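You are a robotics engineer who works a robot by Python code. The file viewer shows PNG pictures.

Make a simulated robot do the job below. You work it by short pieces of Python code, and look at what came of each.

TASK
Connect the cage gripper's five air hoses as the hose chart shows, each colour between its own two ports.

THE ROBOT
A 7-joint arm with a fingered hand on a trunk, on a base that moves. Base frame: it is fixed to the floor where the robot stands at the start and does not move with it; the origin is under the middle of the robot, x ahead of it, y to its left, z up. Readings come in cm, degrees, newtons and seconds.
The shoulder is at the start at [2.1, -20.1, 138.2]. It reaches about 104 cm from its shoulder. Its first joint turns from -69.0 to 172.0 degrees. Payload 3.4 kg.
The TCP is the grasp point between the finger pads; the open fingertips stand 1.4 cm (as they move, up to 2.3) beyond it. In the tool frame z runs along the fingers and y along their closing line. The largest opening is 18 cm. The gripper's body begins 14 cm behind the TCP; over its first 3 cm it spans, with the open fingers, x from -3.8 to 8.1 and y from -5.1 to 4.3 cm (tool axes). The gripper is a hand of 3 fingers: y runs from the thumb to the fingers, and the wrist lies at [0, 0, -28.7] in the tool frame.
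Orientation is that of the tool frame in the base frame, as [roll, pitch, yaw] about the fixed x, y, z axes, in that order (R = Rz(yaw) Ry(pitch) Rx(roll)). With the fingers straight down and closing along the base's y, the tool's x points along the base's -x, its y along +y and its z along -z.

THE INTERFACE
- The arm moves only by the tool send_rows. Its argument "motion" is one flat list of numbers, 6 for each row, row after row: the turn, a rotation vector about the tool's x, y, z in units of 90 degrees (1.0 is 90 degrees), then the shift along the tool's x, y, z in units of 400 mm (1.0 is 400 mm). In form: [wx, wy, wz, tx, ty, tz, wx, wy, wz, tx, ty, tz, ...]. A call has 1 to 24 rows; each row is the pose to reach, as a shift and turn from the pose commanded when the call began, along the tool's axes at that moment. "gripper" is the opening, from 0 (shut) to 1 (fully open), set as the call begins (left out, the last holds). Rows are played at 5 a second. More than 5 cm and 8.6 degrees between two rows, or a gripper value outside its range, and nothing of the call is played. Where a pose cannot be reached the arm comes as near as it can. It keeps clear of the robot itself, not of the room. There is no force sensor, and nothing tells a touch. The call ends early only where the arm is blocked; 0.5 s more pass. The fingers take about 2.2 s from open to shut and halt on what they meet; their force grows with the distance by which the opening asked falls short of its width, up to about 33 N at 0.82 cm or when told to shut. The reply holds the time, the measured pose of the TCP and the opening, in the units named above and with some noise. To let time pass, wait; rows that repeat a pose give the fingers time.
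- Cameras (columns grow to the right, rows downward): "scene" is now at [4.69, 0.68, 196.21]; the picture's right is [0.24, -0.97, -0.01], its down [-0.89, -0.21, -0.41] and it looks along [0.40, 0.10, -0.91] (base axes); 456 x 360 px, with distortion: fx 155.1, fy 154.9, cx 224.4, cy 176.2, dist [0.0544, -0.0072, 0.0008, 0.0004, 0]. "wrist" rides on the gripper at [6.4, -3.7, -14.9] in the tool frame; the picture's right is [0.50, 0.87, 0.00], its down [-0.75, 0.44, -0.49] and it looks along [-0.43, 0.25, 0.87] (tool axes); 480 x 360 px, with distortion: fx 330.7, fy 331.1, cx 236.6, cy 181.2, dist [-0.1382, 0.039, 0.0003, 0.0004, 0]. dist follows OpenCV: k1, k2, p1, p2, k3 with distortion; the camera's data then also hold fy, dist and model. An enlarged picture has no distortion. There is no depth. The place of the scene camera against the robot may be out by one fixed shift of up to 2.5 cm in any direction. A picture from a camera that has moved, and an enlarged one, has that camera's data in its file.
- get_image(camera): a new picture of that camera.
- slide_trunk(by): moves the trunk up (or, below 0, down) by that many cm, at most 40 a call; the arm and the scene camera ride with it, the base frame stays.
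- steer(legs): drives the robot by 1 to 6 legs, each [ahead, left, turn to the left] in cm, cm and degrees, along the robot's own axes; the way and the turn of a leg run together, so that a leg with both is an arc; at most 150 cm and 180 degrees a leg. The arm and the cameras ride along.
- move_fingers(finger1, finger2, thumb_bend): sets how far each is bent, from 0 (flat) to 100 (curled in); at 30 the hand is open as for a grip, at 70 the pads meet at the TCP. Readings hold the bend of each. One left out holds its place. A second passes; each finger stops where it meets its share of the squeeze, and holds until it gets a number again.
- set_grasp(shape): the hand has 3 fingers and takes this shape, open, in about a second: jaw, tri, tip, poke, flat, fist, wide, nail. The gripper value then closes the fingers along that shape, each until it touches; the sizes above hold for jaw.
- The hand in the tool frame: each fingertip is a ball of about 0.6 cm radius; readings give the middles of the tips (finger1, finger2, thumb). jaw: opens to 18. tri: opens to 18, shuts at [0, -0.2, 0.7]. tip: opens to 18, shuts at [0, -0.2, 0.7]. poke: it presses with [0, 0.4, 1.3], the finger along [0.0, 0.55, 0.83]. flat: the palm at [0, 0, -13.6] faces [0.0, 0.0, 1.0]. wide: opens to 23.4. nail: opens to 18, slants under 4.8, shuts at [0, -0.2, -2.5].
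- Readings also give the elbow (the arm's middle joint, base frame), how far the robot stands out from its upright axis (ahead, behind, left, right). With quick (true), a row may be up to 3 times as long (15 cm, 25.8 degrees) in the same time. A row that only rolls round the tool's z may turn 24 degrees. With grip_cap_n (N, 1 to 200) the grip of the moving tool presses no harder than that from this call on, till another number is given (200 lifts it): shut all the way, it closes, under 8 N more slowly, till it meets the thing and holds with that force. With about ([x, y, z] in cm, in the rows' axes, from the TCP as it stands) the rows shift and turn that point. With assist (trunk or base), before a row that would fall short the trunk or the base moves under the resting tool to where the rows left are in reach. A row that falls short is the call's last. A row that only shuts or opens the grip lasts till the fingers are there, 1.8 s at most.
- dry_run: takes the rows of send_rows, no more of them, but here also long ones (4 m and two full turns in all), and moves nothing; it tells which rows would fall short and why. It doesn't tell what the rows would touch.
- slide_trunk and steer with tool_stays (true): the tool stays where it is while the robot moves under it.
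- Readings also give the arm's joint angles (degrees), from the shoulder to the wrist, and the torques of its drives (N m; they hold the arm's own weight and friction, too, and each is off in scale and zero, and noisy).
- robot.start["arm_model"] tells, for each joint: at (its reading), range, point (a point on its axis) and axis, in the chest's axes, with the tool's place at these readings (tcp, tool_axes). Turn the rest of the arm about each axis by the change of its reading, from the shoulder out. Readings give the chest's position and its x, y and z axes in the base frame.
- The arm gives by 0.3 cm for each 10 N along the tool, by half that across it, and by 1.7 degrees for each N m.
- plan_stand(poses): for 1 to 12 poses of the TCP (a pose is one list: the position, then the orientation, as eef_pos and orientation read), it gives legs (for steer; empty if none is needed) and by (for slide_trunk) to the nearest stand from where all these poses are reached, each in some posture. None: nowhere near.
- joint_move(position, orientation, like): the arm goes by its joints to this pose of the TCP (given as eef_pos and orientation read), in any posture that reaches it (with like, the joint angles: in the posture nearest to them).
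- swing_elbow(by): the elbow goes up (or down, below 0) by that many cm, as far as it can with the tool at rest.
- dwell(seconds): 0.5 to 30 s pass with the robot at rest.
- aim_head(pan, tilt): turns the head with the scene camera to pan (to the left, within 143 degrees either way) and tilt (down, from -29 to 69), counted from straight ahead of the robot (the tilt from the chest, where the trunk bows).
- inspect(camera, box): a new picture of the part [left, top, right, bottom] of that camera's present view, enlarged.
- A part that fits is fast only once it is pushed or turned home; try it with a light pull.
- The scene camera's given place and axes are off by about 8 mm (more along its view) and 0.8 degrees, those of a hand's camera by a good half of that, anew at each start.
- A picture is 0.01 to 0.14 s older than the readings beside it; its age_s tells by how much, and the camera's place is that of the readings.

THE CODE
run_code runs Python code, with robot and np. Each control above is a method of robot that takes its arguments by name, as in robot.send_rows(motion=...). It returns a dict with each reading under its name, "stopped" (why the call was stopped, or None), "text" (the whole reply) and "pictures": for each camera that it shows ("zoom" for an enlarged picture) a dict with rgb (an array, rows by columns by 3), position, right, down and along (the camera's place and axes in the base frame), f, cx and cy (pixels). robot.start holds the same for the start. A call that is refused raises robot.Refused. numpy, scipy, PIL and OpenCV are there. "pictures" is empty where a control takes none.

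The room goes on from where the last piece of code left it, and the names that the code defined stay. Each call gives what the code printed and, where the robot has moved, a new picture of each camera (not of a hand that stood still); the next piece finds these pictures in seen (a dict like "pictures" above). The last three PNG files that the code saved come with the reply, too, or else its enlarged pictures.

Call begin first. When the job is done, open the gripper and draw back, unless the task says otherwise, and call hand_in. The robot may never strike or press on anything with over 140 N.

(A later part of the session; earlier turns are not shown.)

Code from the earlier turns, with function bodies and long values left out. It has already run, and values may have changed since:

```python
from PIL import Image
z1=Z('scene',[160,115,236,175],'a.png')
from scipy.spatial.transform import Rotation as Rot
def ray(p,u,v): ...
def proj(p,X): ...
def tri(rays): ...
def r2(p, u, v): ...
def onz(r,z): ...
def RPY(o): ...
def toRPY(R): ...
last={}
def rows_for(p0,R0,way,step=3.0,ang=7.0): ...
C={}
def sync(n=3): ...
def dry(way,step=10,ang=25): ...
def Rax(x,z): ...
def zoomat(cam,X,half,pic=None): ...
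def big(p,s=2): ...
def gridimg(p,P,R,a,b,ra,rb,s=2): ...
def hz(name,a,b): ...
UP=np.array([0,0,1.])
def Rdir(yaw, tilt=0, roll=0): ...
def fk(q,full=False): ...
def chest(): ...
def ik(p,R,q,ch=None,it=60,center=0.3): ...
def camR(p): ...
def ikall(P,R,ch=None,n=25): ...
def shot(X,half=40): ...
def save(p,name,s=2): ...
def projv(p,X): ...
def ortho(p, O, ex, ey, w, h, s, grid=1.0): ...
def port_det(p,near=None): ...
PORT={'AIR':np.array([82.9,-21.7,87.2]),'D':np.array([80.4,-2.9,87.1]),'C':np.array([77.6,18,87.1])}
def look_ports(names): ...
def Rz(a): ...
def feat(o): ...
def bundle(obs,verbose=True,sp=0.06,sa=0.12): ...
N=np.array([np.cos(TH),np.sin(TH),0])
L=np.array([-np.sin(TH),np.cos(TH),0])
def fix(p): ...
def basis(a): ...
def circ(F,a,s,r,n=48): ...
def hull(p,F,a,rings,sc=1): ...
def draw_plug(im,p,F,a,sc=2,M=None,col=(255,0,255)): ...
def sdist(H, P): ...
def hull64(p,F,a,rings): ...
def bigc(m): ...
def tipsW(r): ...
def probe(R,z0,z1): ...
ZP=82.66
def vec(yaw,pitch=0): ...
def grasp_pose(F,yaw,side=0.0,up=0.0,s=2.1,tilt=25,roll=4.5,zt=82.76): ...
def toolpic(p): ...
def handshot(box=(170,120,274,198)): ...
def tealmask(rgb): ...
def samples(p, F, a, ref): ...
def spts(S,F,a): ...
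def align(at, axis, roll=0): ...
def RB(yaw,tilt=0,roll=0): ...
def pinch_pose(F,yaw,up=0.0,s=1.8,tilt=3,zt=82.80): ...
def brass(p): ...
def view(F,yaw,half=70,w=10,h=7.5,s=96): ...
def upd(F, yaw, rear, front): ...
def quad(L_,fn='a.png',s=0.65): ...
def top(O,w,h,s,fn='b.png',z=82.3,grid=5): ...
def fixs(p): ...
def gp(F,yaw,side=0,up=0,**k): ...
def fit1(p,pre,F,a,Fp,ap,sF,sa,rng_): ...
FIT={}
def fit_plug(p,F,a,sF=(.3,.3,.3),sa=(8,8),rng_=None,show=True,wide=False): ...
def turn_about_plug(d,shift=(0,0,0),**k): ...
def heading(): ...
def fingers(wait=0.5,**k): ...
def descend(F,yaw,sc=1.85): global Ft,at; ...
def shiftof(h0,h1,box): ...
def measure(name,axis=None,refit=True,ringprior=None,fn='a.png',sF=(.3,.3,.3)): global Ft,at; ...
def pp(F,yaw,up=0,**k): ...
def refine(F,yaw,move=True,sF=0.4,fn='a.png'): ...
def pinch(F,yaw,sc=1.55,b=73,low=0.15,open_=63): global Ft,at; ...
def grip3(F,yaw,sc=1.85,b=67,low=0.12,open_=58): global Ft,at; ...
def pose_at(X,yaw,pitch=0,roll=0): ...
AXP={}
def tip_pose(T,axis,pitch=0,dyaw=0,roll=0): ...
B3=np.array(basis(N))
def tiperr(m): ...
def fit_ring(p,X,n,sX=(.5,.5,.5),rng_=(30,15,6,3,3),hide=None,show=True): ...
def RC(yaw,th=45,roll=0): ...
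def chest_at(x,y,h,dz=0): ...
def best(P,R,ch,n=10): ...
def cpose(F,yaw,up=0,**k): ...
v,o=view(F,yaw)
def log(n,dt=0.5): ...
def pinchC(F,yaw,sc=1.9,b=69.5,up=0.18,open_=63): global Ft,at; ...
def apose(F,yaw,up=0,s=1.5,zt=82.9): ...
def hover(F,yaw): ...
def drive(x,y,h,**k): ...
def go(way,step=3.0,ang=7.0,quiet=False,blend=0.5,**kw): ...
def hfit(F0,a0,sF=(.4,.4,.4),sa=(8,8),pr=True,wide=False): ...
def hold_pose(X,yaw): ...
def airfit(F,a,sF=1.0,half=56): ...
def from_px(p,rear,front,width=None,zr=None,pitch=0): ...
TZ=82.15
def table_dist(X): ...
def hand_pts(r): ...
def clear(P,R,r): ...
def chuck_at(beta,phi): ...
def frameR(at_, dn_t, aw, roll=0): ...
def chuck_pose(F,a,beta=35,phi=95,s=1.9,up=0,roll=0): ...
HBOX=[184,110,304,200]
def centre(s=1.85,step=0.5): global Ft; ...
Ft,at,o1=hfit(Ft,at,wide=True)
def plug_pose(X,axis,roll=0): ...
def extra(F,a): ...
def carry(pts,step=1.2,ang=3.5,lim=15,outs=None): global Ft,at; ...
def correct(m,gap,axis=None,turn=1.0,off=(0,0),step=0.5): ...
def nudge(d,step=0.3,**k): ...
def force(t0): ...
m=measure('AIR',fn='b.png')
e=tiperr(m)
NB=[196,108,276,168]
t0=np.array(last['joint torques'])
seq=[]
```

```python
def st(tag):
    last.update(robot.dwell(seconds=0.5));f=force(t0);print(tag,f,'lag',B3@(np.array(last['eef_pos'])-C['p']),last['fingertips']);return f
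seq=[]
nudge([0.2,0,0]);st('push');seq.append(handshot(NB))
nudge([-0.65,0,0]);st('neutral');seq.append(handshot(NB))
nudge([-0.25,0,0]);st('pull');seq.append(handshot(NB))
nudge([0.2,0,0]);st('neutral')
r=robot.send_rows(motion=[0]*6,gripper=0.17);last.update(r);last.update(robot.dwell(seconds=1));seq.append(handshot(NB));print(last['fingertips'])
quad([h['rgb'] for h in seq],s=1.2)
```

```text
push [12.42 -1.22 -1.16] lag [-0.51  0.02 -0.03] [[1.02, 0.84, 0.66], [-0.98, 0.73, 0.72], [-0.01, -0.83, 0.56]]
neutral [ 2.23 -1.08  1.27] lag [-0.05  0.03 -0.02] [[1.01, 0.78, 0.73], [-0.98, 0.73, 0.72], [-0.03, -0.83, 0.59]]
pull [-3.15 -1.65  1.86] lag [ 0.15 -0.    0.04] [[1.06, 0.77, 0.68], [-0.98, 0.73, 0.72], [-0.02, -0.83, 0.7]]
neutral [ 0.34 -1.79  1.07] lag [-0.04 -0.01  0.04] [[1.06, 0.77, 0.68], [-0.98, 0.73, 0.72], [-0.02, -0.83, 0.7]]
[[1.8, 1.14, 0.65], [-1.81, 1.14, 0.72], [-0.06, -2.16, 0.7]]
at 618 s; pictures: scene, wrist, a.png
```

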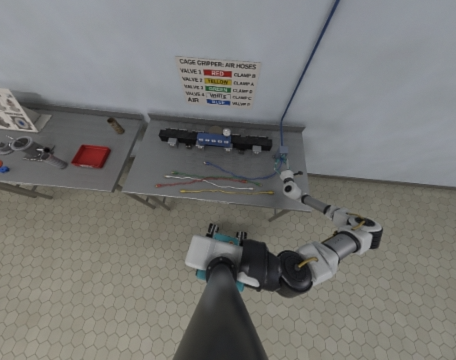

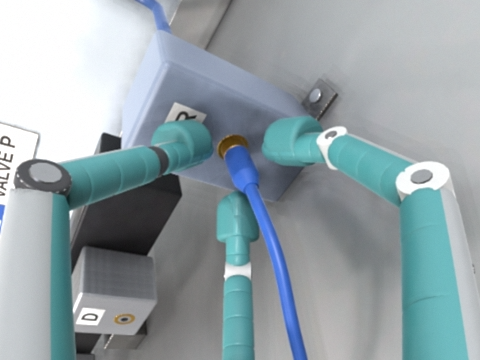

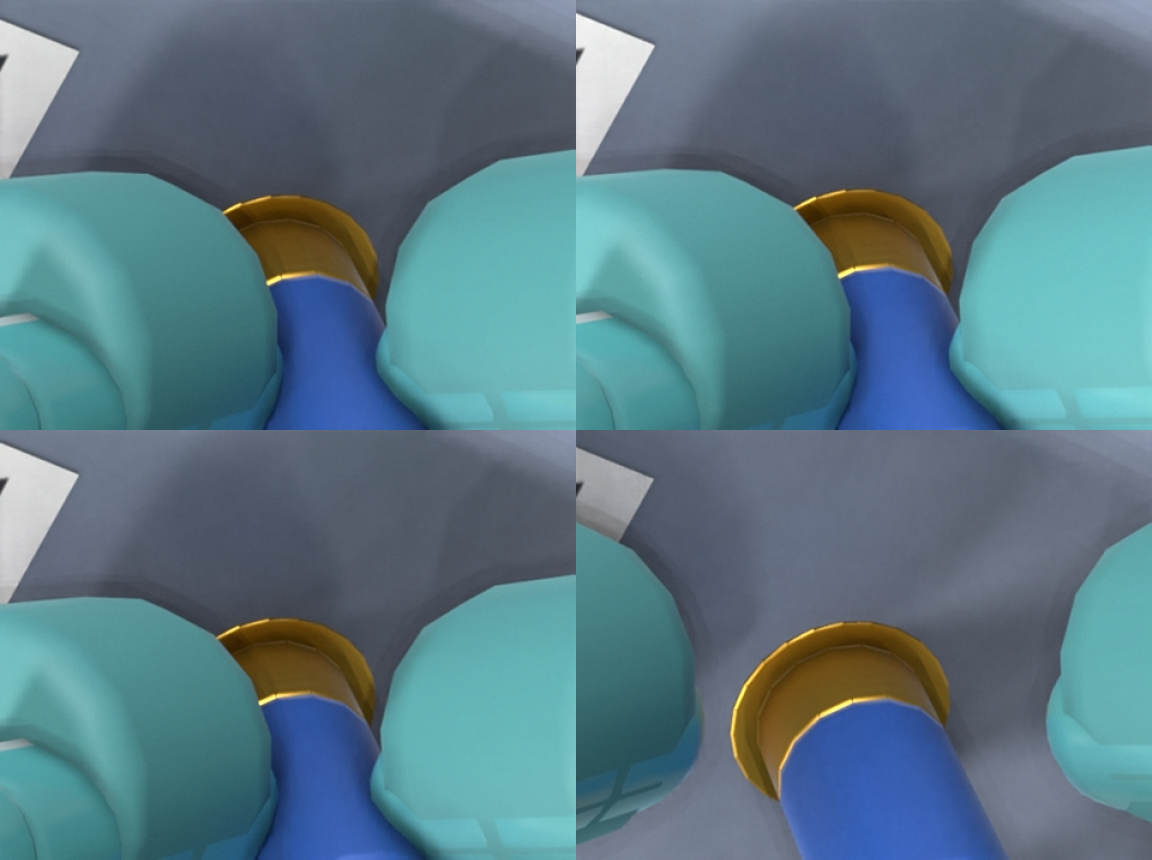

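```python
go((C['p']-N*1.0+UP*3,C['R']),step=0.6,quiet=True);go((C['p']-N*4+UP*8,C['R']),step=1.5,quiet=True)
robot.dwell(seconds=0.5);save(shot(PORT['AIR']-N*1.5,50),'a.png',1.5)
go(([55,-35,108],C['R']),quiet=True)
top([60,20],140,60,8)
```

```text
at 625 s; pictures: scene, wrist, a.png, b.png
```

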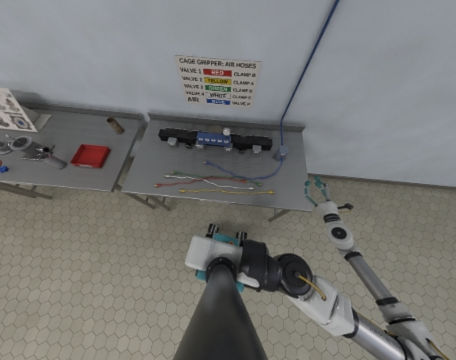

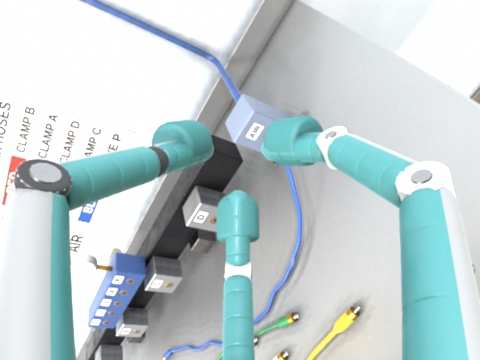

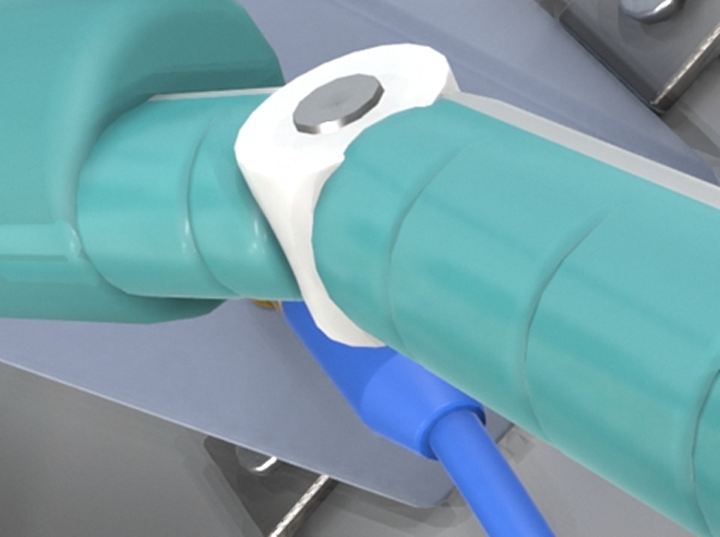

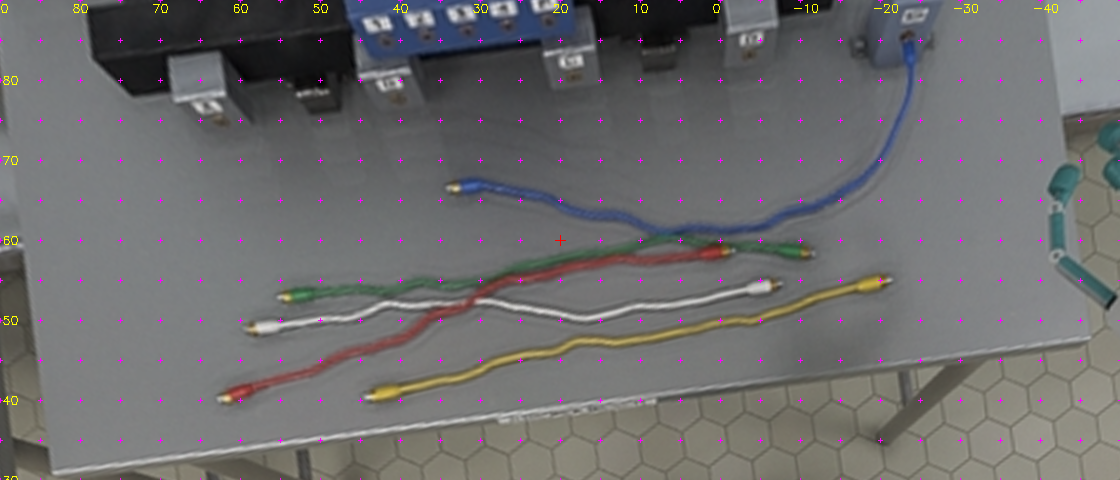

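```python
go(([52,-15,106],Rdir(8,40)),quiet=True)
drive(6,38,0)
PORT.update(B=PORT['C']+L*20.8,A=PORT['C']+L*41.6)
z1=fixs(z1) if 'done' not in z1 else z1; z1['done']=1
for n,(u,v) in zip('1234P',[(499,289),(566,295),(632,301),(698,307),(765,313)]): PORT[n]=onz(r2(z1,u,v),95.5)
print({k:v.round(1).tolist() for k,v in PORT.items()},onz(r2(z1,786,399),87.5))
go(([60,24,103],Rdir(8,50)),gripper=0.8)
w=fix(robot.get_image(camera='wrist')['pictures']['wrist'])
v=fix(shot([76,28,93],150));Image.fromarray(ortho(v,PORT['C']+L*10+UP*6+N*1,-L,UP,36,28,26)).save('a.png')
```

```text
STOP None [  2.32 -14.36   1.2 ] [-48.59 -25.85  36.98]
t: 629.4
eef_pos: [54.32, -29.36, 107.2]
orientation: [-119.1, 22.2, -97.8]
grip_width: 3.1
shape: jaw
bend: [63.0, 63.0, 63.0]
fingertips: [[1.72, 1.03, 0.64], [-1.81, 1.14, 0.72], [-0.06, -2.16, 0.7]]
joint angles: [-24.7, 146.4, -39.9, 144.4, -49.6, -62.0, 15.7]
joint torques: [9.4, 12.31, 0.64, -1.01, -0.16, -0.82, -0.21]
elbow: [25.71, -39.36, 154.95]
out of reach, approached as far as the arm can: row 5 (row 5: joint 2, 4 at its end (1 is at the shoulder); short by 1.1 cm and 5.0 degrees)
joints allow a turn about the tool's z of: [160.0, -190.0]
trunk travel left (down, up): [-38.9, 15.3]
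robot x, y, heading: [7.63, 3.77, -0.1]
stands out: [49.3, 29.1, 26.4, 52.5]
chest position: [8.44, 2.64, 128.24]
chest axes: [[0.9998, -0.0007, -0.0208], [0.0009, 1.0, 0.0076], [0.0208, -0.0076, 0
Traceback (most recent call last):
  File "code80", line 2, in <module>
    go(([52,-15,106],Rdir(8,40)),quiet=True)
    ~~^^^^^^^^^^^^^^^^^^^^^^^^^^^^^^^^^^^^^^
  File "code68", line 11, in go
    print('STOP',r['stopped'],e,np.degrees(ea)); print(r['text'][:800]); sync(1); raise RuntimeError('move ended short')
                                                                                  ^^^^^^^^^^^^^^^^^^^^^^^^^^^^^^^^^^^^^^
RuntimeError: move ended short
at 630 s; pictures: scene, wrist
```

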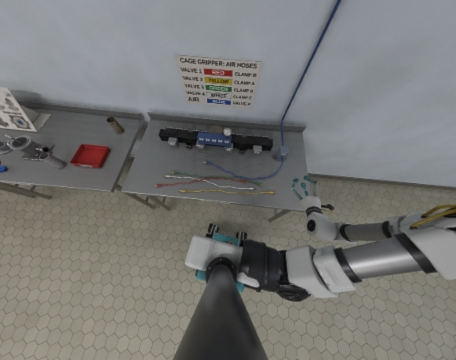

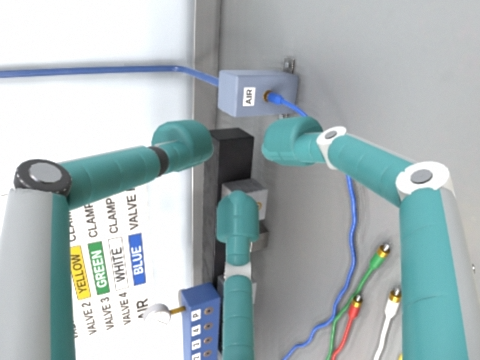

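```python
go(([62,-30,120],C['R']),quiet=True)
def jmove(P,R,like):
    q,e,m,el=ik(P,R,like);print('target q',q.round(),round(e,2),round(m))
    r=robot.joint_move(position=[float(x) for x in P],orientation=[float(x) for x in toRPY(R)],like=[float(x) for x in q]);last.update(r);print(r['stopped'],r['joint angles'],r['elbow']);sync(1)
jmove([62,-26,116],Rdir(8,10),[105,45,-100,100,95,-85,-30])
drive(2,38,0)
go(([62,24,103],Rdir(8,40)),gripper=0.8)
PORT.update(B=PORT['C']+L*20.8,A=PORT['C']+L*41.6)
z1f=fixs(z1)
for n,(u,v) in zip('1234P',[(499,289),(566,295),(632,301),(698,307),(765,313)]): PORT[n]=onz(r2(z1f,u,v),95.5)
print({k:v.round(1).tolist() for k,v in PORT.items()},onz(r2(z1f,786,399),87.5))
v=fix(shot([76,28,93],170));Image.fromarray(ortho(v,PORT['C']+L*10+UP*6+N*1,-L,UP,36,28,26)).save('a.png')
```

```text
target q [113.  63. -92. 116.  99. -94. -45.] 0.0 21
None [105.1, 63.0, -84.3, 117.3, 97.0, -96.4, -42.9] [29.64, -49.33, 134.94]
base [2.14, 38.45, 0.3] None tcp [56.42, 7.88, 115.83]
at [61.64, 23.31, 103.07] err [-0.36 -0.69  0.07] [ 0.47 -0.04 -0.41] w 14.47 q [80.9, 56.8, -95.7, 134.0, 36.8, -72.6, -10.9]
{'AIR': [81.7, -22.1, 87.5], 'D': [79.1, -3.4, 87.5], 'C': [76.1, 17.1, 87.6], 'B': [73.1, 37.7, 87.6], 'A': [70.2, 58.3, 87.6], '1': [75.5, 36.8, 95.5], '2': [76.1, 32.4, 95.5], '3': [76.6, 28.0, 95.5], '4': [77.2, 23.6, 95.5], 'P': [77.7, 19.2, 95.5]} [76.81 17.49 87.5 ]
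at 645 s; pictures: scene, wrist, a.png
```

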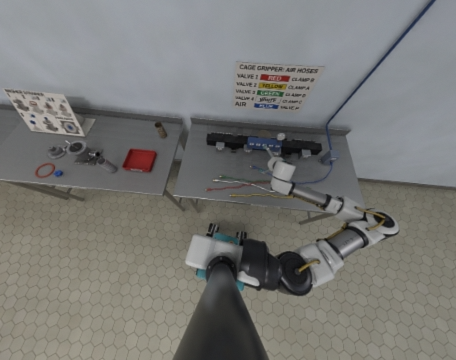

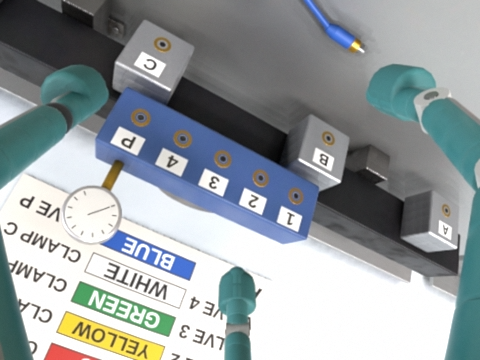

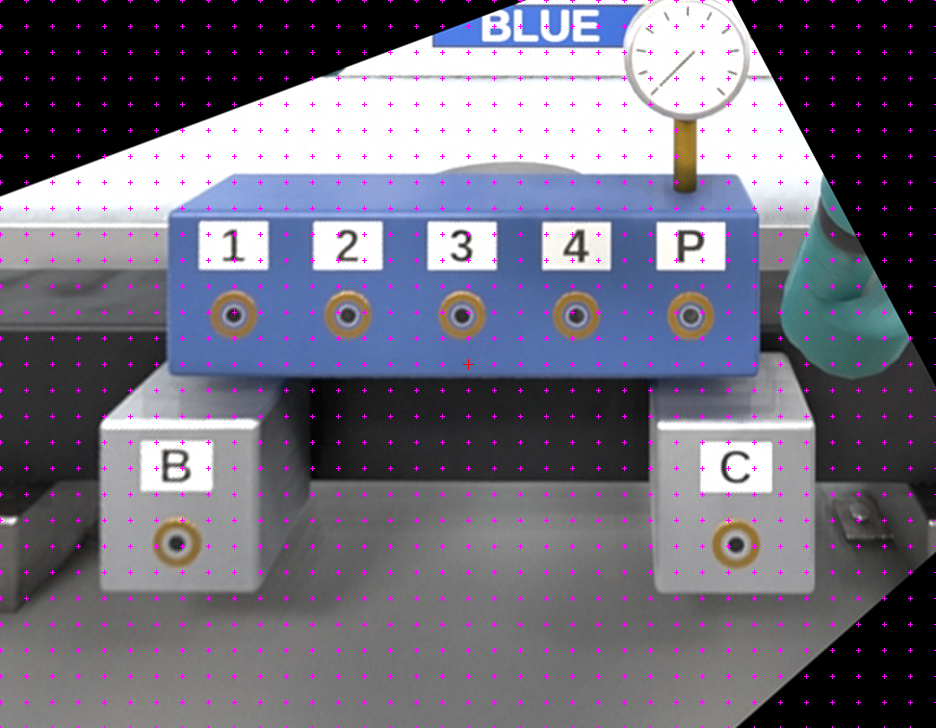

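```python
def survey(names,S):
    robot.dwell(seconds=0.5);w=fix(robot.get_image(camera='wrist')['pictures']['wrist'])
    for n in names:
        u,v=proj(w,PORT[n])
        if not(20<u<460 and 20<v<340): continue
        z=fix(zoomat('wrist',PORT[n],40,w));d=port_det(z,proj(z,PORT[n]))
        if d is None: continue
        o,r_=ray(z,*d['uv']);X0=o+r_*((PORT[n]-o)@r_)
        X,out,k=fit_ring(z,X0,N,sX=(2,2,2),show=False)
        if k>100: S.setdefault(n,[]).append((X,o))
S={}
survey('1234PABC',S)
go(([60,40,104],Rdir(8,30)),quiet=True);survey('1234PABC',S)
go(([63,30,100],Rdir(8,35)),quiet=True);survey('1234PABC',S)
for n,Ls in S.items():
    X,e=tri([(o,(X-o)/np.linalg.norm(X-o)) for X,o in Ls]) if len(Ls)>1 else (Ls[0][0],0)
    Xm=np.mean([x for x,o in Ls],0);print(n,len(Ls),X,Xm,'n %.2f l %.2f'%((Xm-PORT['D'])@N,(Xm-PORT['D'])@L));PORT[n]=(X+Xm)/2
```

```text
1 3 [74.24 36.26 95.66] [74.44 36.35 95.55] n 1.10 l 40.04
2 3 [74.84 31.93 95.67] [75.07 31.99 95.54] n 1.10 l 35.64
3 2 [75.32 27.57 95.75] [75.69 27.67 95.56] n 1.10 l 31.27
4 2 [75.86 23.27 95.78] [76.31 23.32 95.56] n 1.09 l 26.88
P 1 [77.04 19.02 95.49] [77.04 19.02 95.49] n 1.20 l 22.51
A 3 [70.21 58.25 87.68] [70.49 58.68 87.39] n 0.37 l 62.71
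B 3 [73.08 37.72 87.7 ] [73.37 37.88 87.43] n 0.26 l 41.71
C 2 [75.72 17.31 87.92] [76.28 17.24 87.48] n 0.19 l 20.86
at 649 s; pictures: scene, wrist, 974_zoom.png, 975_zoom.png, 976_zoom.png
```

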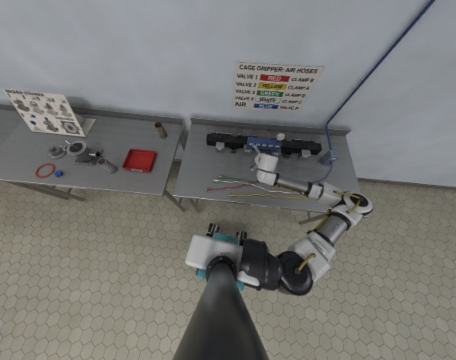

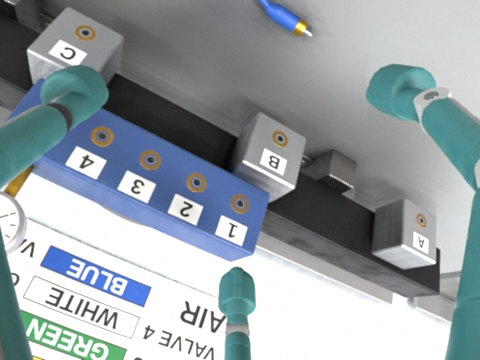

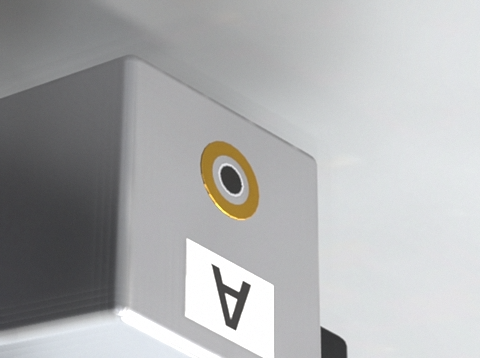

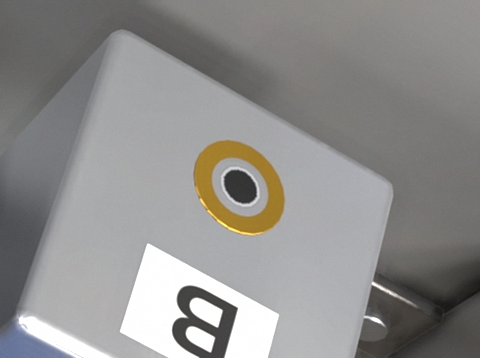

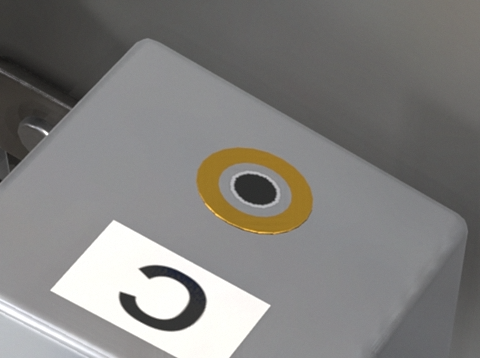

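```python
def apose(F,yaw,up=0,s=1.6,zt=82.92,flip=False):
    R=Rdir(yaw+180*flip,0);M=np.array(F,float)-vec(yaw)*s;M[2]=zt+up
    return M-R@np.array([0,-0.4,0.75]),R
def cpose_nom(X,yaw,pitch=0,beta=20,roll=0): return chuck_pose(np.array(X,float),vec(yaw,pitch),beta,92,roll=roll)
def trace(poses,ch,q0):
    q=np.array(q0,float);out=[];pp_,Rp=poses[0];mm=99
    for P,R in poses:
        for Pi,Ri in rows_for(pp_,Rp,[(P,R)],10,20):
            q,e,m,el=ik(Pi,Ri,q,ch,it=25);mm=min(mm,m if e<0.1 else -e)
        pp_,Rp=P,R;out.append(q.round().astype(int).tolist())
    return round(mm),out
QG=[90,45,-95,90,80,-80,-30]
job=[apose([40.5,62,0],110,flip=True),apose([25,69,0],160,flip=True)]
job2=[chuck_pose(np.array([25,69,78.]),vec(155,-35),33,92),cpose_nom([38,70,92],110,-15),cpose_nom([55,55,90],50),cpose_nom(PORT['B']-N*5,8),cpose_nom(PORT['B'],8)]
for b in [(-5,45,0),(-5,35,0),(0,40,0),(-5,55,0),(-8,50,15)]:
    print(b,trace(job,chest_at(*b),QG))
    for s_ in best(*job2[0],chest_at(*b))[:3]: print('     ',trace(job2,chest_at(*b),s_[0]))
```

```text
(-5, 45, 0) (16, [[76, 6, -99, 99, 74, -82, 76], [76, -7, -104, 108, 72, -83, 48]])
      (-1, [[63, 2, -93, 99, 80, -79, 118], [55, 22, -69, 104, 94, -59, 134], [1, -5, -15, 117, 36, -60, 140], [5, -23, -1, 102, -5, -37, 158], [13, -23, 2, 92, -6, -35, 159]])
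      (1, [[68, 0, -98, 76, -89, 73, -83], [57, 21, -76, 82, -71, 57, -71], [24, 35, -45, 101, -122, 23, -20], [5, -13, 9, 99, -162, 36, -35], [12, -13, 10, 90, -163, 34, -35]])
(-5, 35, 0) (2, [[75, -10, -97, 82, 75, -83, 73], [71, -21, -101, 88, 72, -86, 41]])
      (-16, [[62, -14, -92, 80, 81, -79, 115], [55, 8, -70, 94, 88, -58, 137], [2, -12, -25, 110, 24, -54, 145], [4, -23, -9, 93, -25, -30, 172], [13, -23, -4, 84, -25, -28, 172]])
      (-7, [[66, -16, -95, 56, -89, 75, -87], [60, 7, -78, 71, -72, 54, -69], [21, 17, -39, 98, -138, 33, -19], [4, -23, 10, 96, -164, 30, -43], [12, -23, 14, 87, -164, 28, -44]])
(0, 40, 0) (7, [[76, -1, -100, 100, 73, -83, 83], [73, -16, -104, 104, 71, -85, 52]])
      (-3, [[58, -5, -92, 97, 75, -81, 124], [46, 15, -65, 109, 80, -63, 143], [-6, -8, -22, 121, 27, -58, 142], [-4, -23, -10, 105, -16, -34, 169], [4, -23, -7, 97, -17, -33, 170]])
      (-2, [[65, -7, -96, 75, -93, 74, -77], [56, 17, -78, 86, -78, 53, -62], [10, 23, -33, 108, -135, 34, -23], [-4, -22, 7, 106, -164, 34, -41], [4, -23, 11, 97, -164, 33, -42]])
(-5, 55, 0) (21, [[76, 20, -99, 111, 72, -82, 73], [78, 7, -107, 123, 68, -82, 49]])
      (38, [[68, 15, -97, 89, -90, 73, -84], [55, 34, -74, 88, -66, 60, -78], [32, 53, -64, 100, -73, 6, -58], [39, 50, -78, 97, -34, -40, -79], [41, 44, -75, 89, -31, -36, -82]])
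      (5, [[62, 17, -92, 112, 79, -80, 117], [55, 35, -67, 110, 103, -60, 126], [0, 6, -6, 120, 50, -62, 138], [8, -17, 10, 106, 11, -45, 147], [15, -18, 12, 97, 10, -43, 147]])
(-8, 50, 15) (24, [[75, 30, -96, 111, 72, -82, 78], [77, 16, -104, 120, 69, -82, 52]])
      (38, [[68, 23, -95, 88, -89, 70, -80], [52, 44, -70, 91, -65, 54, -74], [30, 63, -67, 105, -62, -10, -61], [29, 58, -69, 101, -33, -48, -75], [33, 53, -67, 93, -30, -43, -78]])
      (3, [[71, 25, -99, 111, 85, -68, 122], [53, 46, -66, 112, 102, -52, 131], [-2, 0, 6, 123, 44, -63, 138], [10, -20, 23, 108, 7, -43, 148], [18, -20, 26, 100, 6, -42, 145]])
at 649 s; pictures: none, as the robot has not moved
```

```python
go(([58,22,108],Rdir(-20,5)),quiet=True)
drive(-6,55,10)
FL=dict(flip=True)
def hover(F,yaw): go(apose(F,yaw,3,**FL),quiet=True)
F=np.array([40.3,62.3,ZP]);yaw=110
P,R=apose(F,yaw,10,**FL);print(dry([(P+UP*8,R),(P,R)]))
go([(P+UP*8,R),(P,R)],gripper=0.22)
v,o=view(F,yaw,half=90);Image.fromarray(o).save('a.png')
```

```text
base [-5.63, 54.38, 10.3] None tcp [51.97, 48.47, 108.09]
every row is in reach
fingertips at the last pose, as now bent (base frame): [[42.7, 68.0, 92.7], [47.3, 55.2, 92.6], [34.0, 57.6, 92.7]]
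at [41.21, 60.62, 93.51] err [-0.01 -0.31 -0.16] [ 0.26 -0.12 -0.  ] w 3.99 q [83.3, 31.5, -92.8, 120.0, 80.6, -87.3, 79.0]
at 659 s; pictures: scene, wrist, a.png
```

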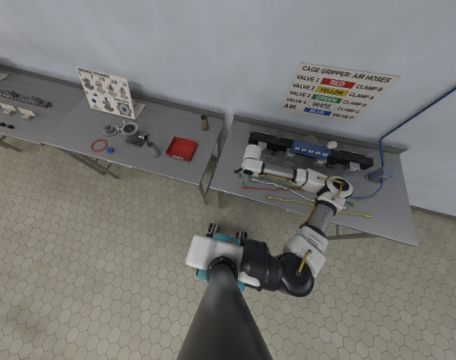

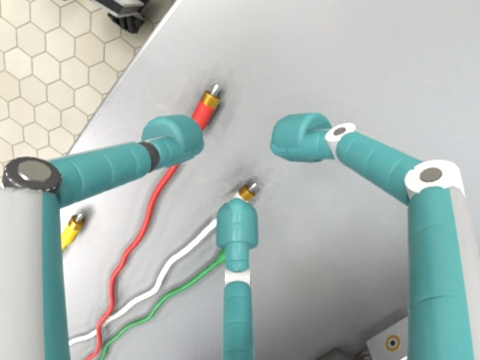

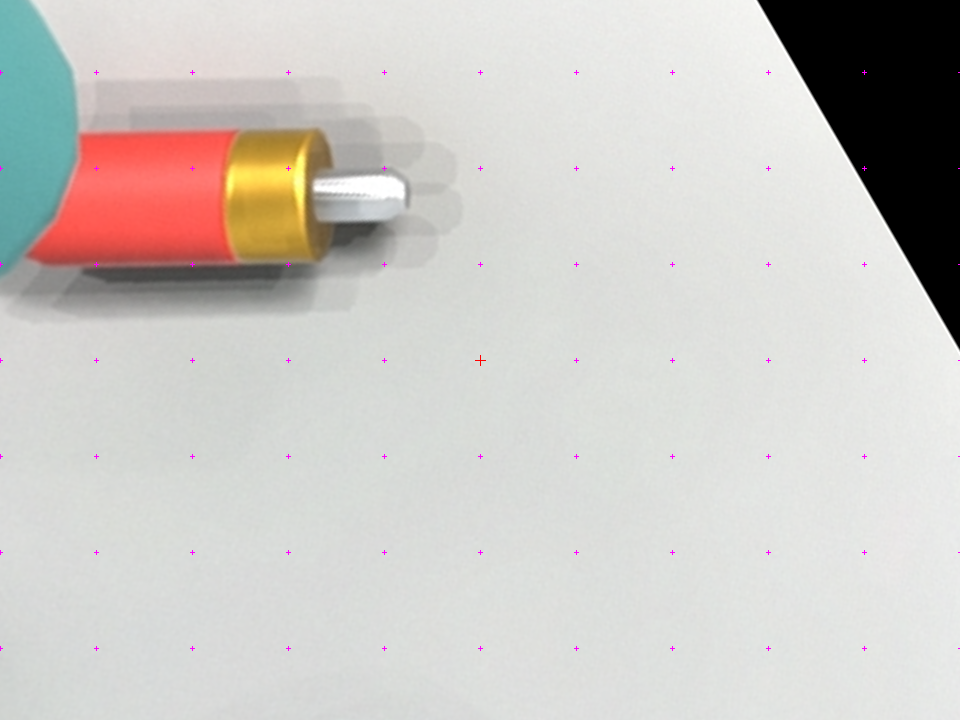

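```python
AXP.clear()
w=fix(seen['wrist'])
for q in [(179,0),(140,50),(78,134)]:
    X=onz(ray(w,*q),TZ);print('edge',X,'n %.2f l %.2f'%((X-[47.7,-46.4,TZ])@N,(X-[47.7,-46.4,TZ])@L))
F,yaw=upd(F,yaw,(-28,199),(317,195))
F,yaw=refine(F,yaw,fn='b.png')
def pickA(F,yaw,lift=1.2,open_=0.2,cap=12):
    global Ft,at,HBOX
    AXP.clear();HBOX=[176,112,306,209]
    go(apose(F,yaw,1.5,**FL),quiet=True,gripper=open_);go(apose(F,yaw,0.5,**FL),quiet=True);robot.dwell(seconds=0.5)
    Ft,at,o0=hfit(C['R'].T@(F-C['p']),C['R'].T@vec(yaw),sF=(.3,.3,.08),sa=(4,1),wide=True)
    a=C['R']@at;a[2]=0;a/=np.linalg.norm(a);l=np.cross(UP,a);M=C['R']@(np.array([0,-0.45,0.75])-Ft)
    sh=a*(-M@a-1.65)-l*(M@l);sh[2]=82.92-(C['p']+C['R']@[0,-0.45,0.75])[2];print('shift',sh)
    go((C['p']+sh,C['R']),step=0.3,quiet=True);Ft=Ft-C['R'].T@sh;print(tipsW(last)[:,2])
    r=robot.send_rows(motion=[0]*6,gripper=0,grip_cap_n=cap);log(3)
    Ft,at,o1=hfit(Ft,at,sF=(.3,.3,.1),wide=True)
    go((C['p']+UP*lift,C['R']),step=0.3,quiet=True);log(1);Ft,at,o2=hfit(Ft,at,sF=(.2,.2,.1))
    quad([o1,o2])
pickA(F,yaw)
```

```text
edge [32.62 62.77 82.15] n 0.64 l 110.20
edge [33.19 58.15 82.15] n 0.55 l 105.55
edge [34.28 49.09 82.15] n 0.34 l 96.43
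fit: n 210 inl 185 score 231 sd [0.01 0.   0.02] [0.11 0.24]
F [39.38 60.15 82.66] yaw 110.9 change [ 0.12  0.03 -0.  ] 0.3
  score 218 Ft [ 1.47 -0.63  1.48] at [1. 0. 0.] head [110.9   -0.18] | s [-0.67  3.57  1.48] left [-1.84 -1.86  1.79] up [0.76 0.8  0.64] tips [ 2.14  1.21  0.72 -2.1   1.23  0.67 -0.01 -2.42  0.84]
shift [-0.11 -0.24 -0.47]
[82.91 82.96 82.79]
   t 666.5 [70.0, 69.0, 66.0] [[0.52, 0.72, 0.42], [-0.58, 0.82, 0.43], [-0.04, -1.21, 0.59]]
  score 115 Ft [ 1.7  -0.19  0.96] at [ 1.   -0.03 -0.01] head [112.37   0.77] | s [1.19 2.3  1.71] left [-0.88 -0.95  1.07] up [0.56 0.56 0.4 ] tips [ 0.52  0.72  0.42 -0.58  0.82  0.43 -0.04 -1.21  0.59]
   t 669.3 [70.0, 70.0, 66.0] [[0.39, 0.82, 0.38], [-0.43, 0.71, 0.34], [-0.04, -1.21, 0.59]]
  score 123 Ft [ 1.71 -0.21  0.9 ] at [ 1.   -0.03 -0.02] head [112.35   1.4 ] | s [1.33 2.15 1.72] left [-0.99 -0.86  1.05] up [0.55 0.61 0.35] tips [ 0.39  0.82  0.38 -0.43  0.71  0.34 -0.04 -1.21  0.59]
at 670 s; pictures: scene, wrist, b.png, a.png
```

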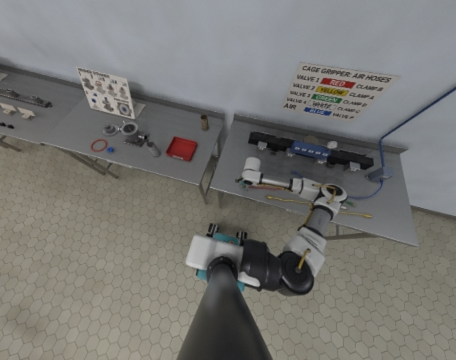

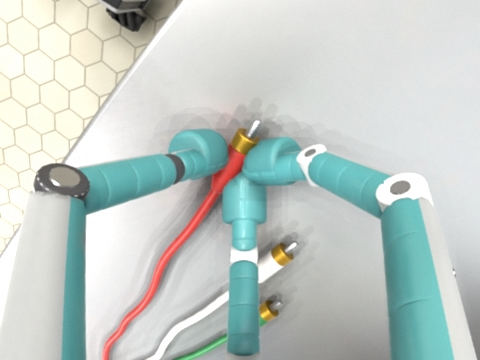

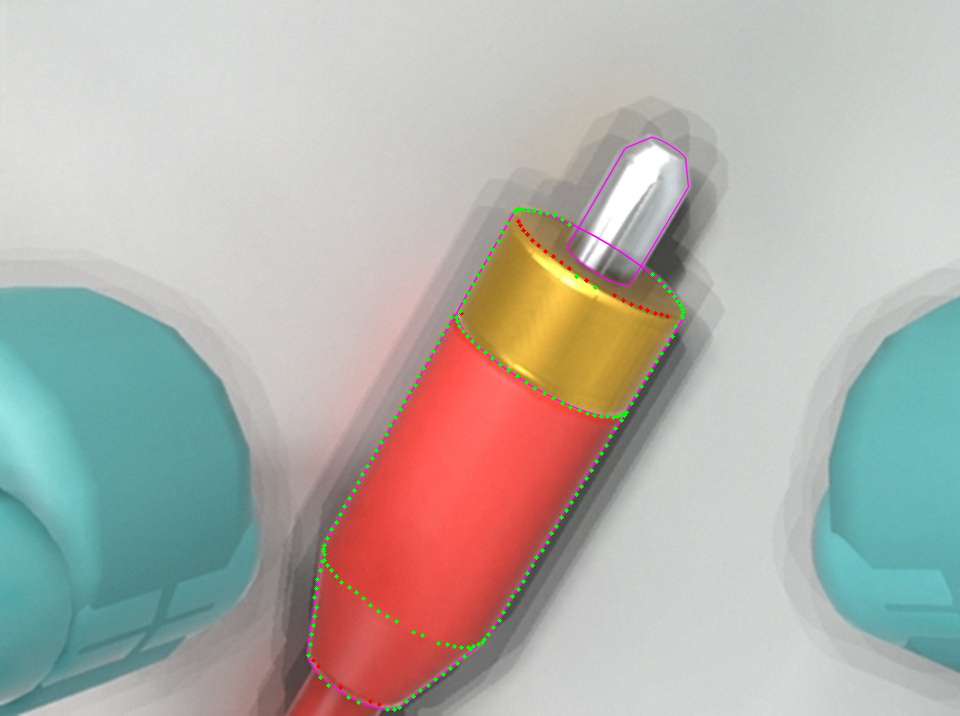

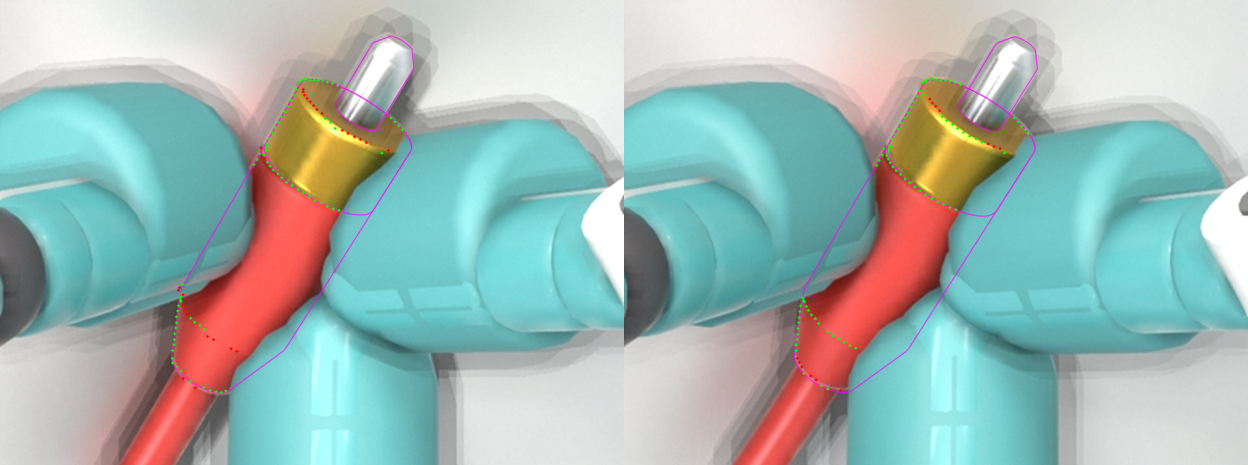

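```python
zz=top([55,35],110,70,9)
F1,a1,o=hfit(Ft,at,wide=True)
w=robot.get_image(camera='wrist')['pictures']['wrist']
Image.fromarray(np.hstack([big(w)[:700,:],o[:700,:]])).save('a.png')
print(last['joint angles'],last['robot x, y, heading'],HBOX)
```

```text
score 123 Ft [ 1.71 -0.21  0.89] at [ 1.   -0.03 -0.02] head [112.35   1.32] | s [1.33 2.15 1.72] left [-0.99 -0.86  1.05] up [0.54 0.6  0.34] tips [ 0.39  0.82  0.38 -0.43  0.71  0.34 -0.04 -1.21  0.59]
[76.2, 33.2, -98.9, 118.9, 70.7, -81.7, 77.3] [-6.29, 54.59, 10.0] [176, 112, 306, 209]
at 670 s; pictures: b.png, a.png
```

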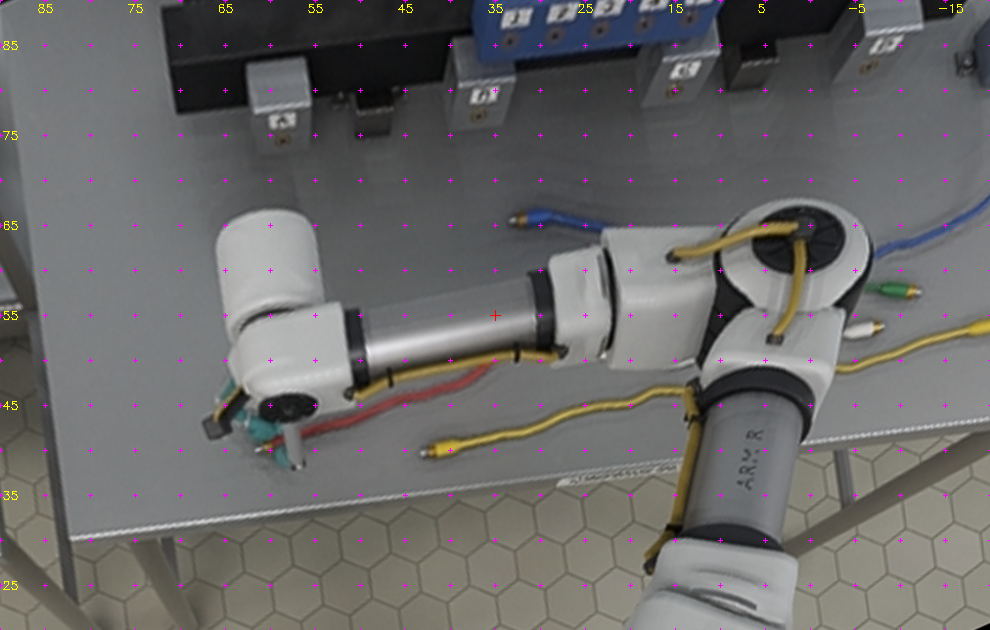

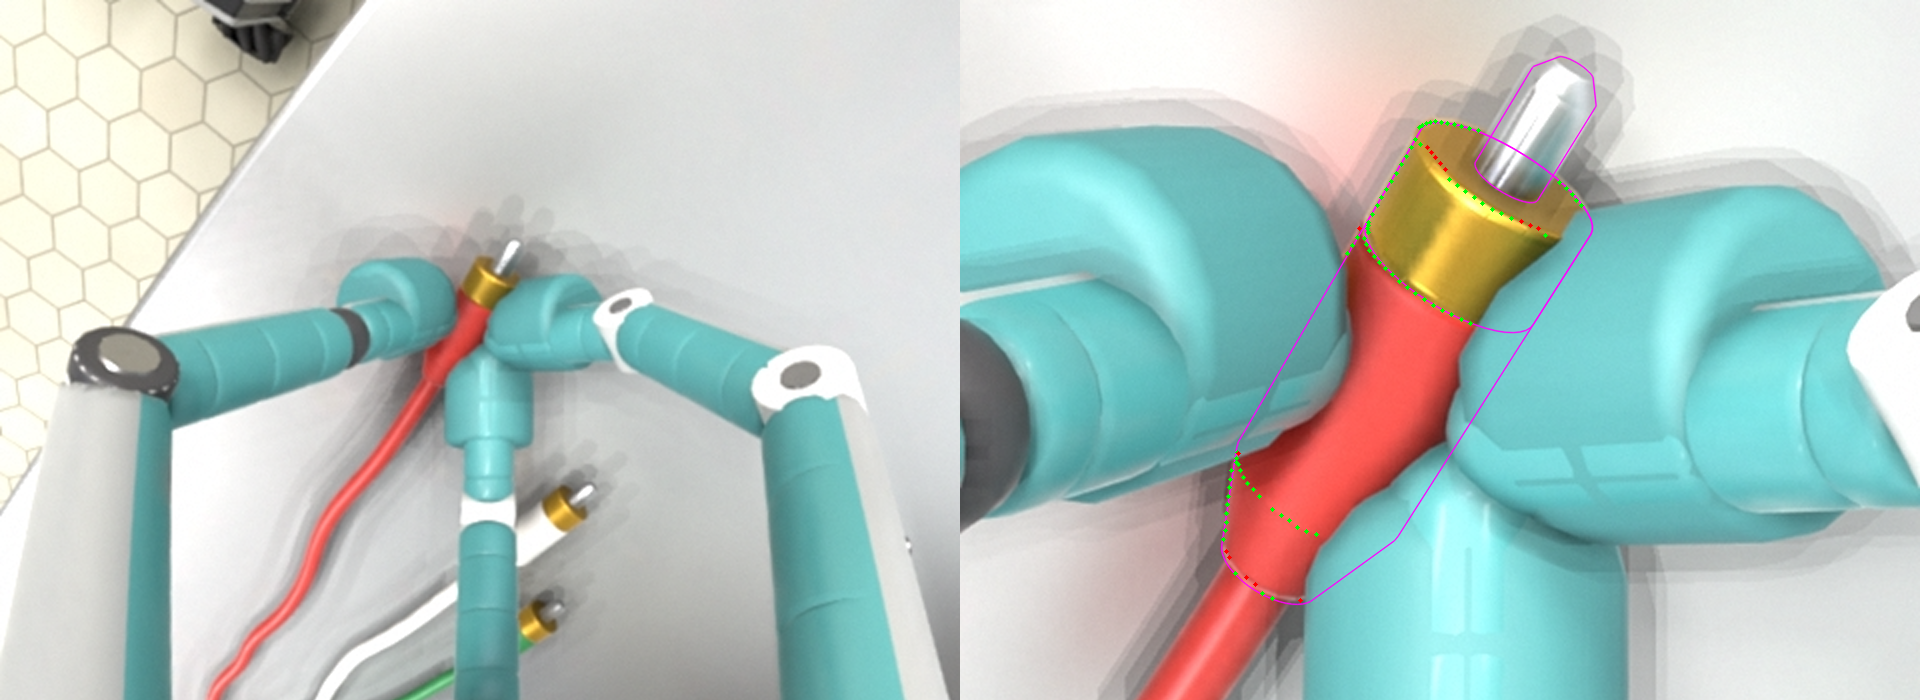

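```python
Ft,at=F1,a1
z=83.6
W=[((38,63,z),118),((35.8,66,z),130),((32.5,68.5,z),143),((28.5,70.3,z),155),((23,71.8,z),163)]
way=[hold_pose(X,y) for X,y in W]
print(dry(way)); print(trace([(C['p'],C['R'])]+way,chest(),last['joint angles']))
outs=[]
for X,y in W[:3]:
    go(hold_pose(X,y),step=0.8,ang=3,quiet=True);log(1)
    F1,a1,o=hfit(Ft,at,wide=True);outs.append(o)
    if FIT['score']<60: break
    Ft,at=F1,a1
quad(outs)
```

```text
every row is in reach
fingertips at the last pose, as now bent (base frame): [[24.6, 72.3, 84.1], [25.4, 71.9, 84.1], [24.3, 70.3, 83.9]]
(20, [[75, 34, -98, 119, 70, -82, 76], [75, 30, -99, 118, 70, -82, 74], [76, 25, -100, 117, 70, -82, 66], [77, 20, -102, 118, 70, -82, 59], [77, 16, -104, 120, 69, -82, 53], [77, 12, -106, 124, 68, -82, 54]])
   t 671.8 [70.0, 70.0, 67.0] [[0.39, 0.82, 0.38], [-0.43, 0.71, 0.34], [-0.04, -1.21, 0.59]]
  score 117 Ft [ 1.7  -0.2   0.89] at [ 1.   -0.01 -0.03] head [117.25   1.78] | s [1.31 2.13 1.72] left [-1.   -0.88  1.03] up [0.55 0.62 0.36] tips [ 0.39  0.82  0.38 -0.43  0.71  0.34 -0.04 -1.21  0.59]
   t 674.3 [70.0, 70.0, 67.0] [[0.3, 0.68, 0.42], [-0.43, 0.71, 0.34], [-0.04, -1.21, 0.59]]
  score 121 Ft [ 1.67 -0.18  0.97] at [ 1.   -0.   -0.06] head [129.51   3.46] | s [1.33 2.06 1.68] left [-0.86 -0.88  1.03] up [0.63 0.76 0.48] tips [ 0.3   0.68  0.42 -0.43  0.71  0.34 -0.04 -1.21  0.59]
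   t 676.6 [70.0, 70.0, 67.0] [[0.3, 0.68, 0.42], [-0.43, 0.71, 0.34], [-0.04, -1.21, 0.59]]
  score 122 Ft [ 1.68 -0.2   0.96] at [ 1.   -0.02 -0.06] head [143.67   3.68] | s [1.36 2.08 1.68] left [-0.86 -0.88  1.03] up [0.62 0.74 0.47] tips [ 0.3   0.68  0.42 -0.43  0.71  0.34 -0.04 -1.21  0.59]
at 677 s; pictures: scene, wrist, a.png
```

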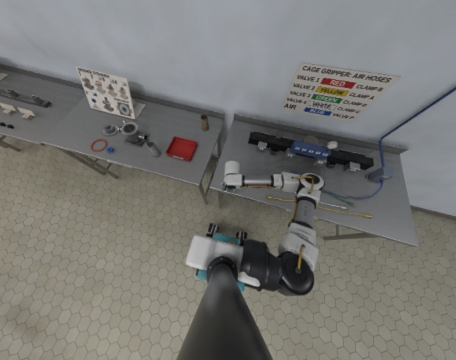

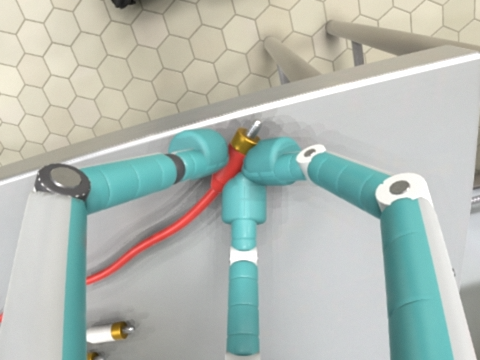

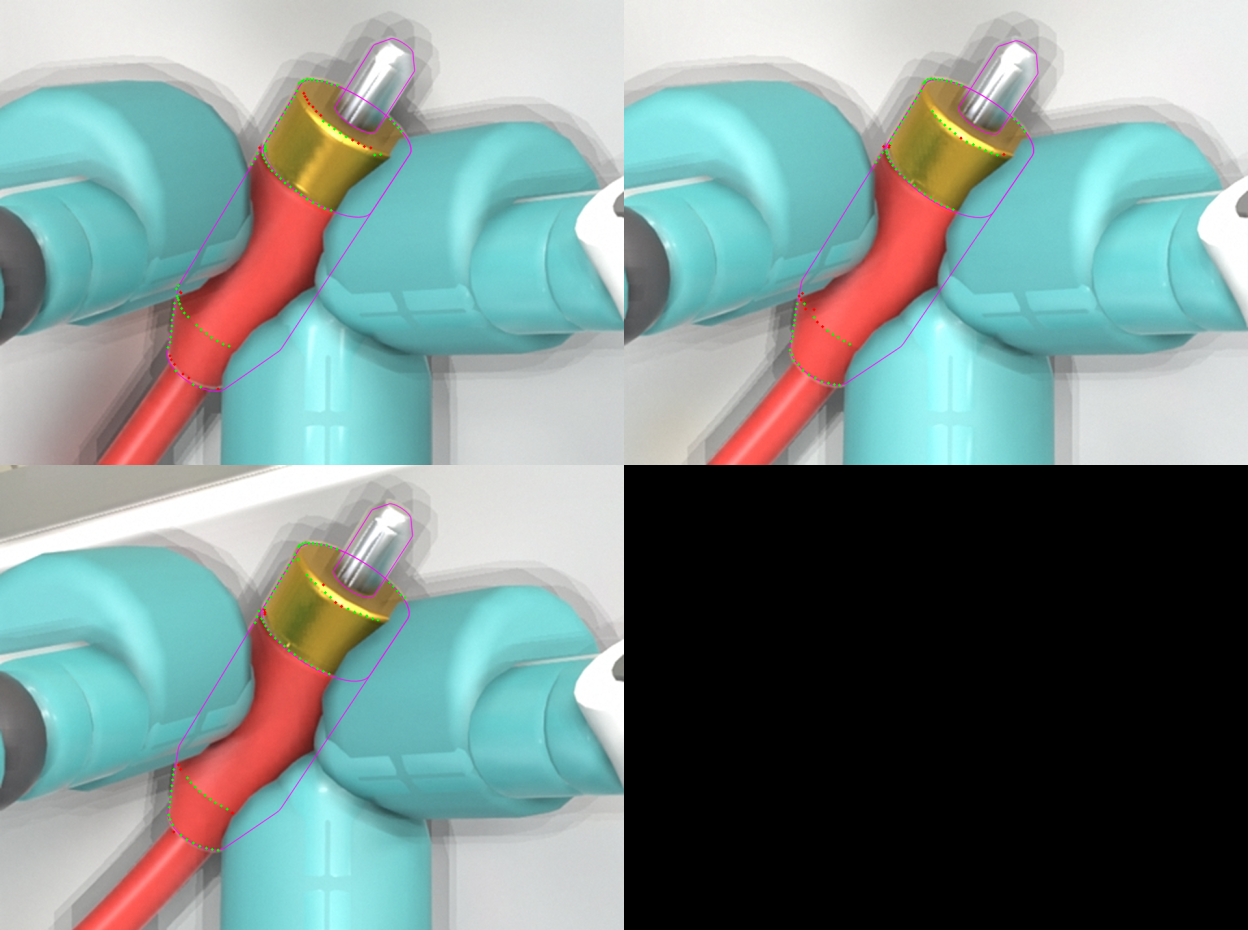

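```python
outs=[]
for X,y in [((28.5,70.3,83.3),145),((25,71.5,83.0),145),((22,72.3,82.6),145)]:
    go(hold_pose(X,y),step=0.8,ang=3,quiet=True);log(1)
    F1,a1,o=hfit(Ft,at,wide=True);outs.append(o)
    if FIT['score']<60: break
    Ft,at=F1,a1
quad(outs)
zz=top([48,45],90,64,11)
```

```text
t 678.9 [70.0, 70.0, 67.0] [[0.53, 0.72, 0.44], [-0.42, 0.6, 0.42], [-0.04, -1.21, 0.59]]
  score 124 Ft [ 1.72 -0.28  0.99] at [ 1.   -0.06 -0.07] head [147.39   4.38] | s [1.2  2.14 1.67] left [-0.93 -0.76  1.03] up [0.65 0.74 0.53] tips [ 0.53  0.72  0.44 -0.42  0.6   0.42 -0.04 -1.21  0.59]
   t 681.5 [70.0, 70.0, 70.0] [[0.48, 0.29, 0.73], [-0.48, 0.33, 0.85], [0.03, -0.32, 0.66]]
  score 19 Ft [ 1.44 -0.39  0.94] at [ 0.99  0.1  -0.09] head [135.69   5.49] | s [0.86 1.82 1.36] left [-0.78 -0.92 -0.22] up [0.3  0.27 0.41] tips [ 0.48  0.29  0.73 -0.48  0.33  0.85  0.03 -0.32  0.66]
at 688 s; pictures: scene, wrist, a.png, b.png
```

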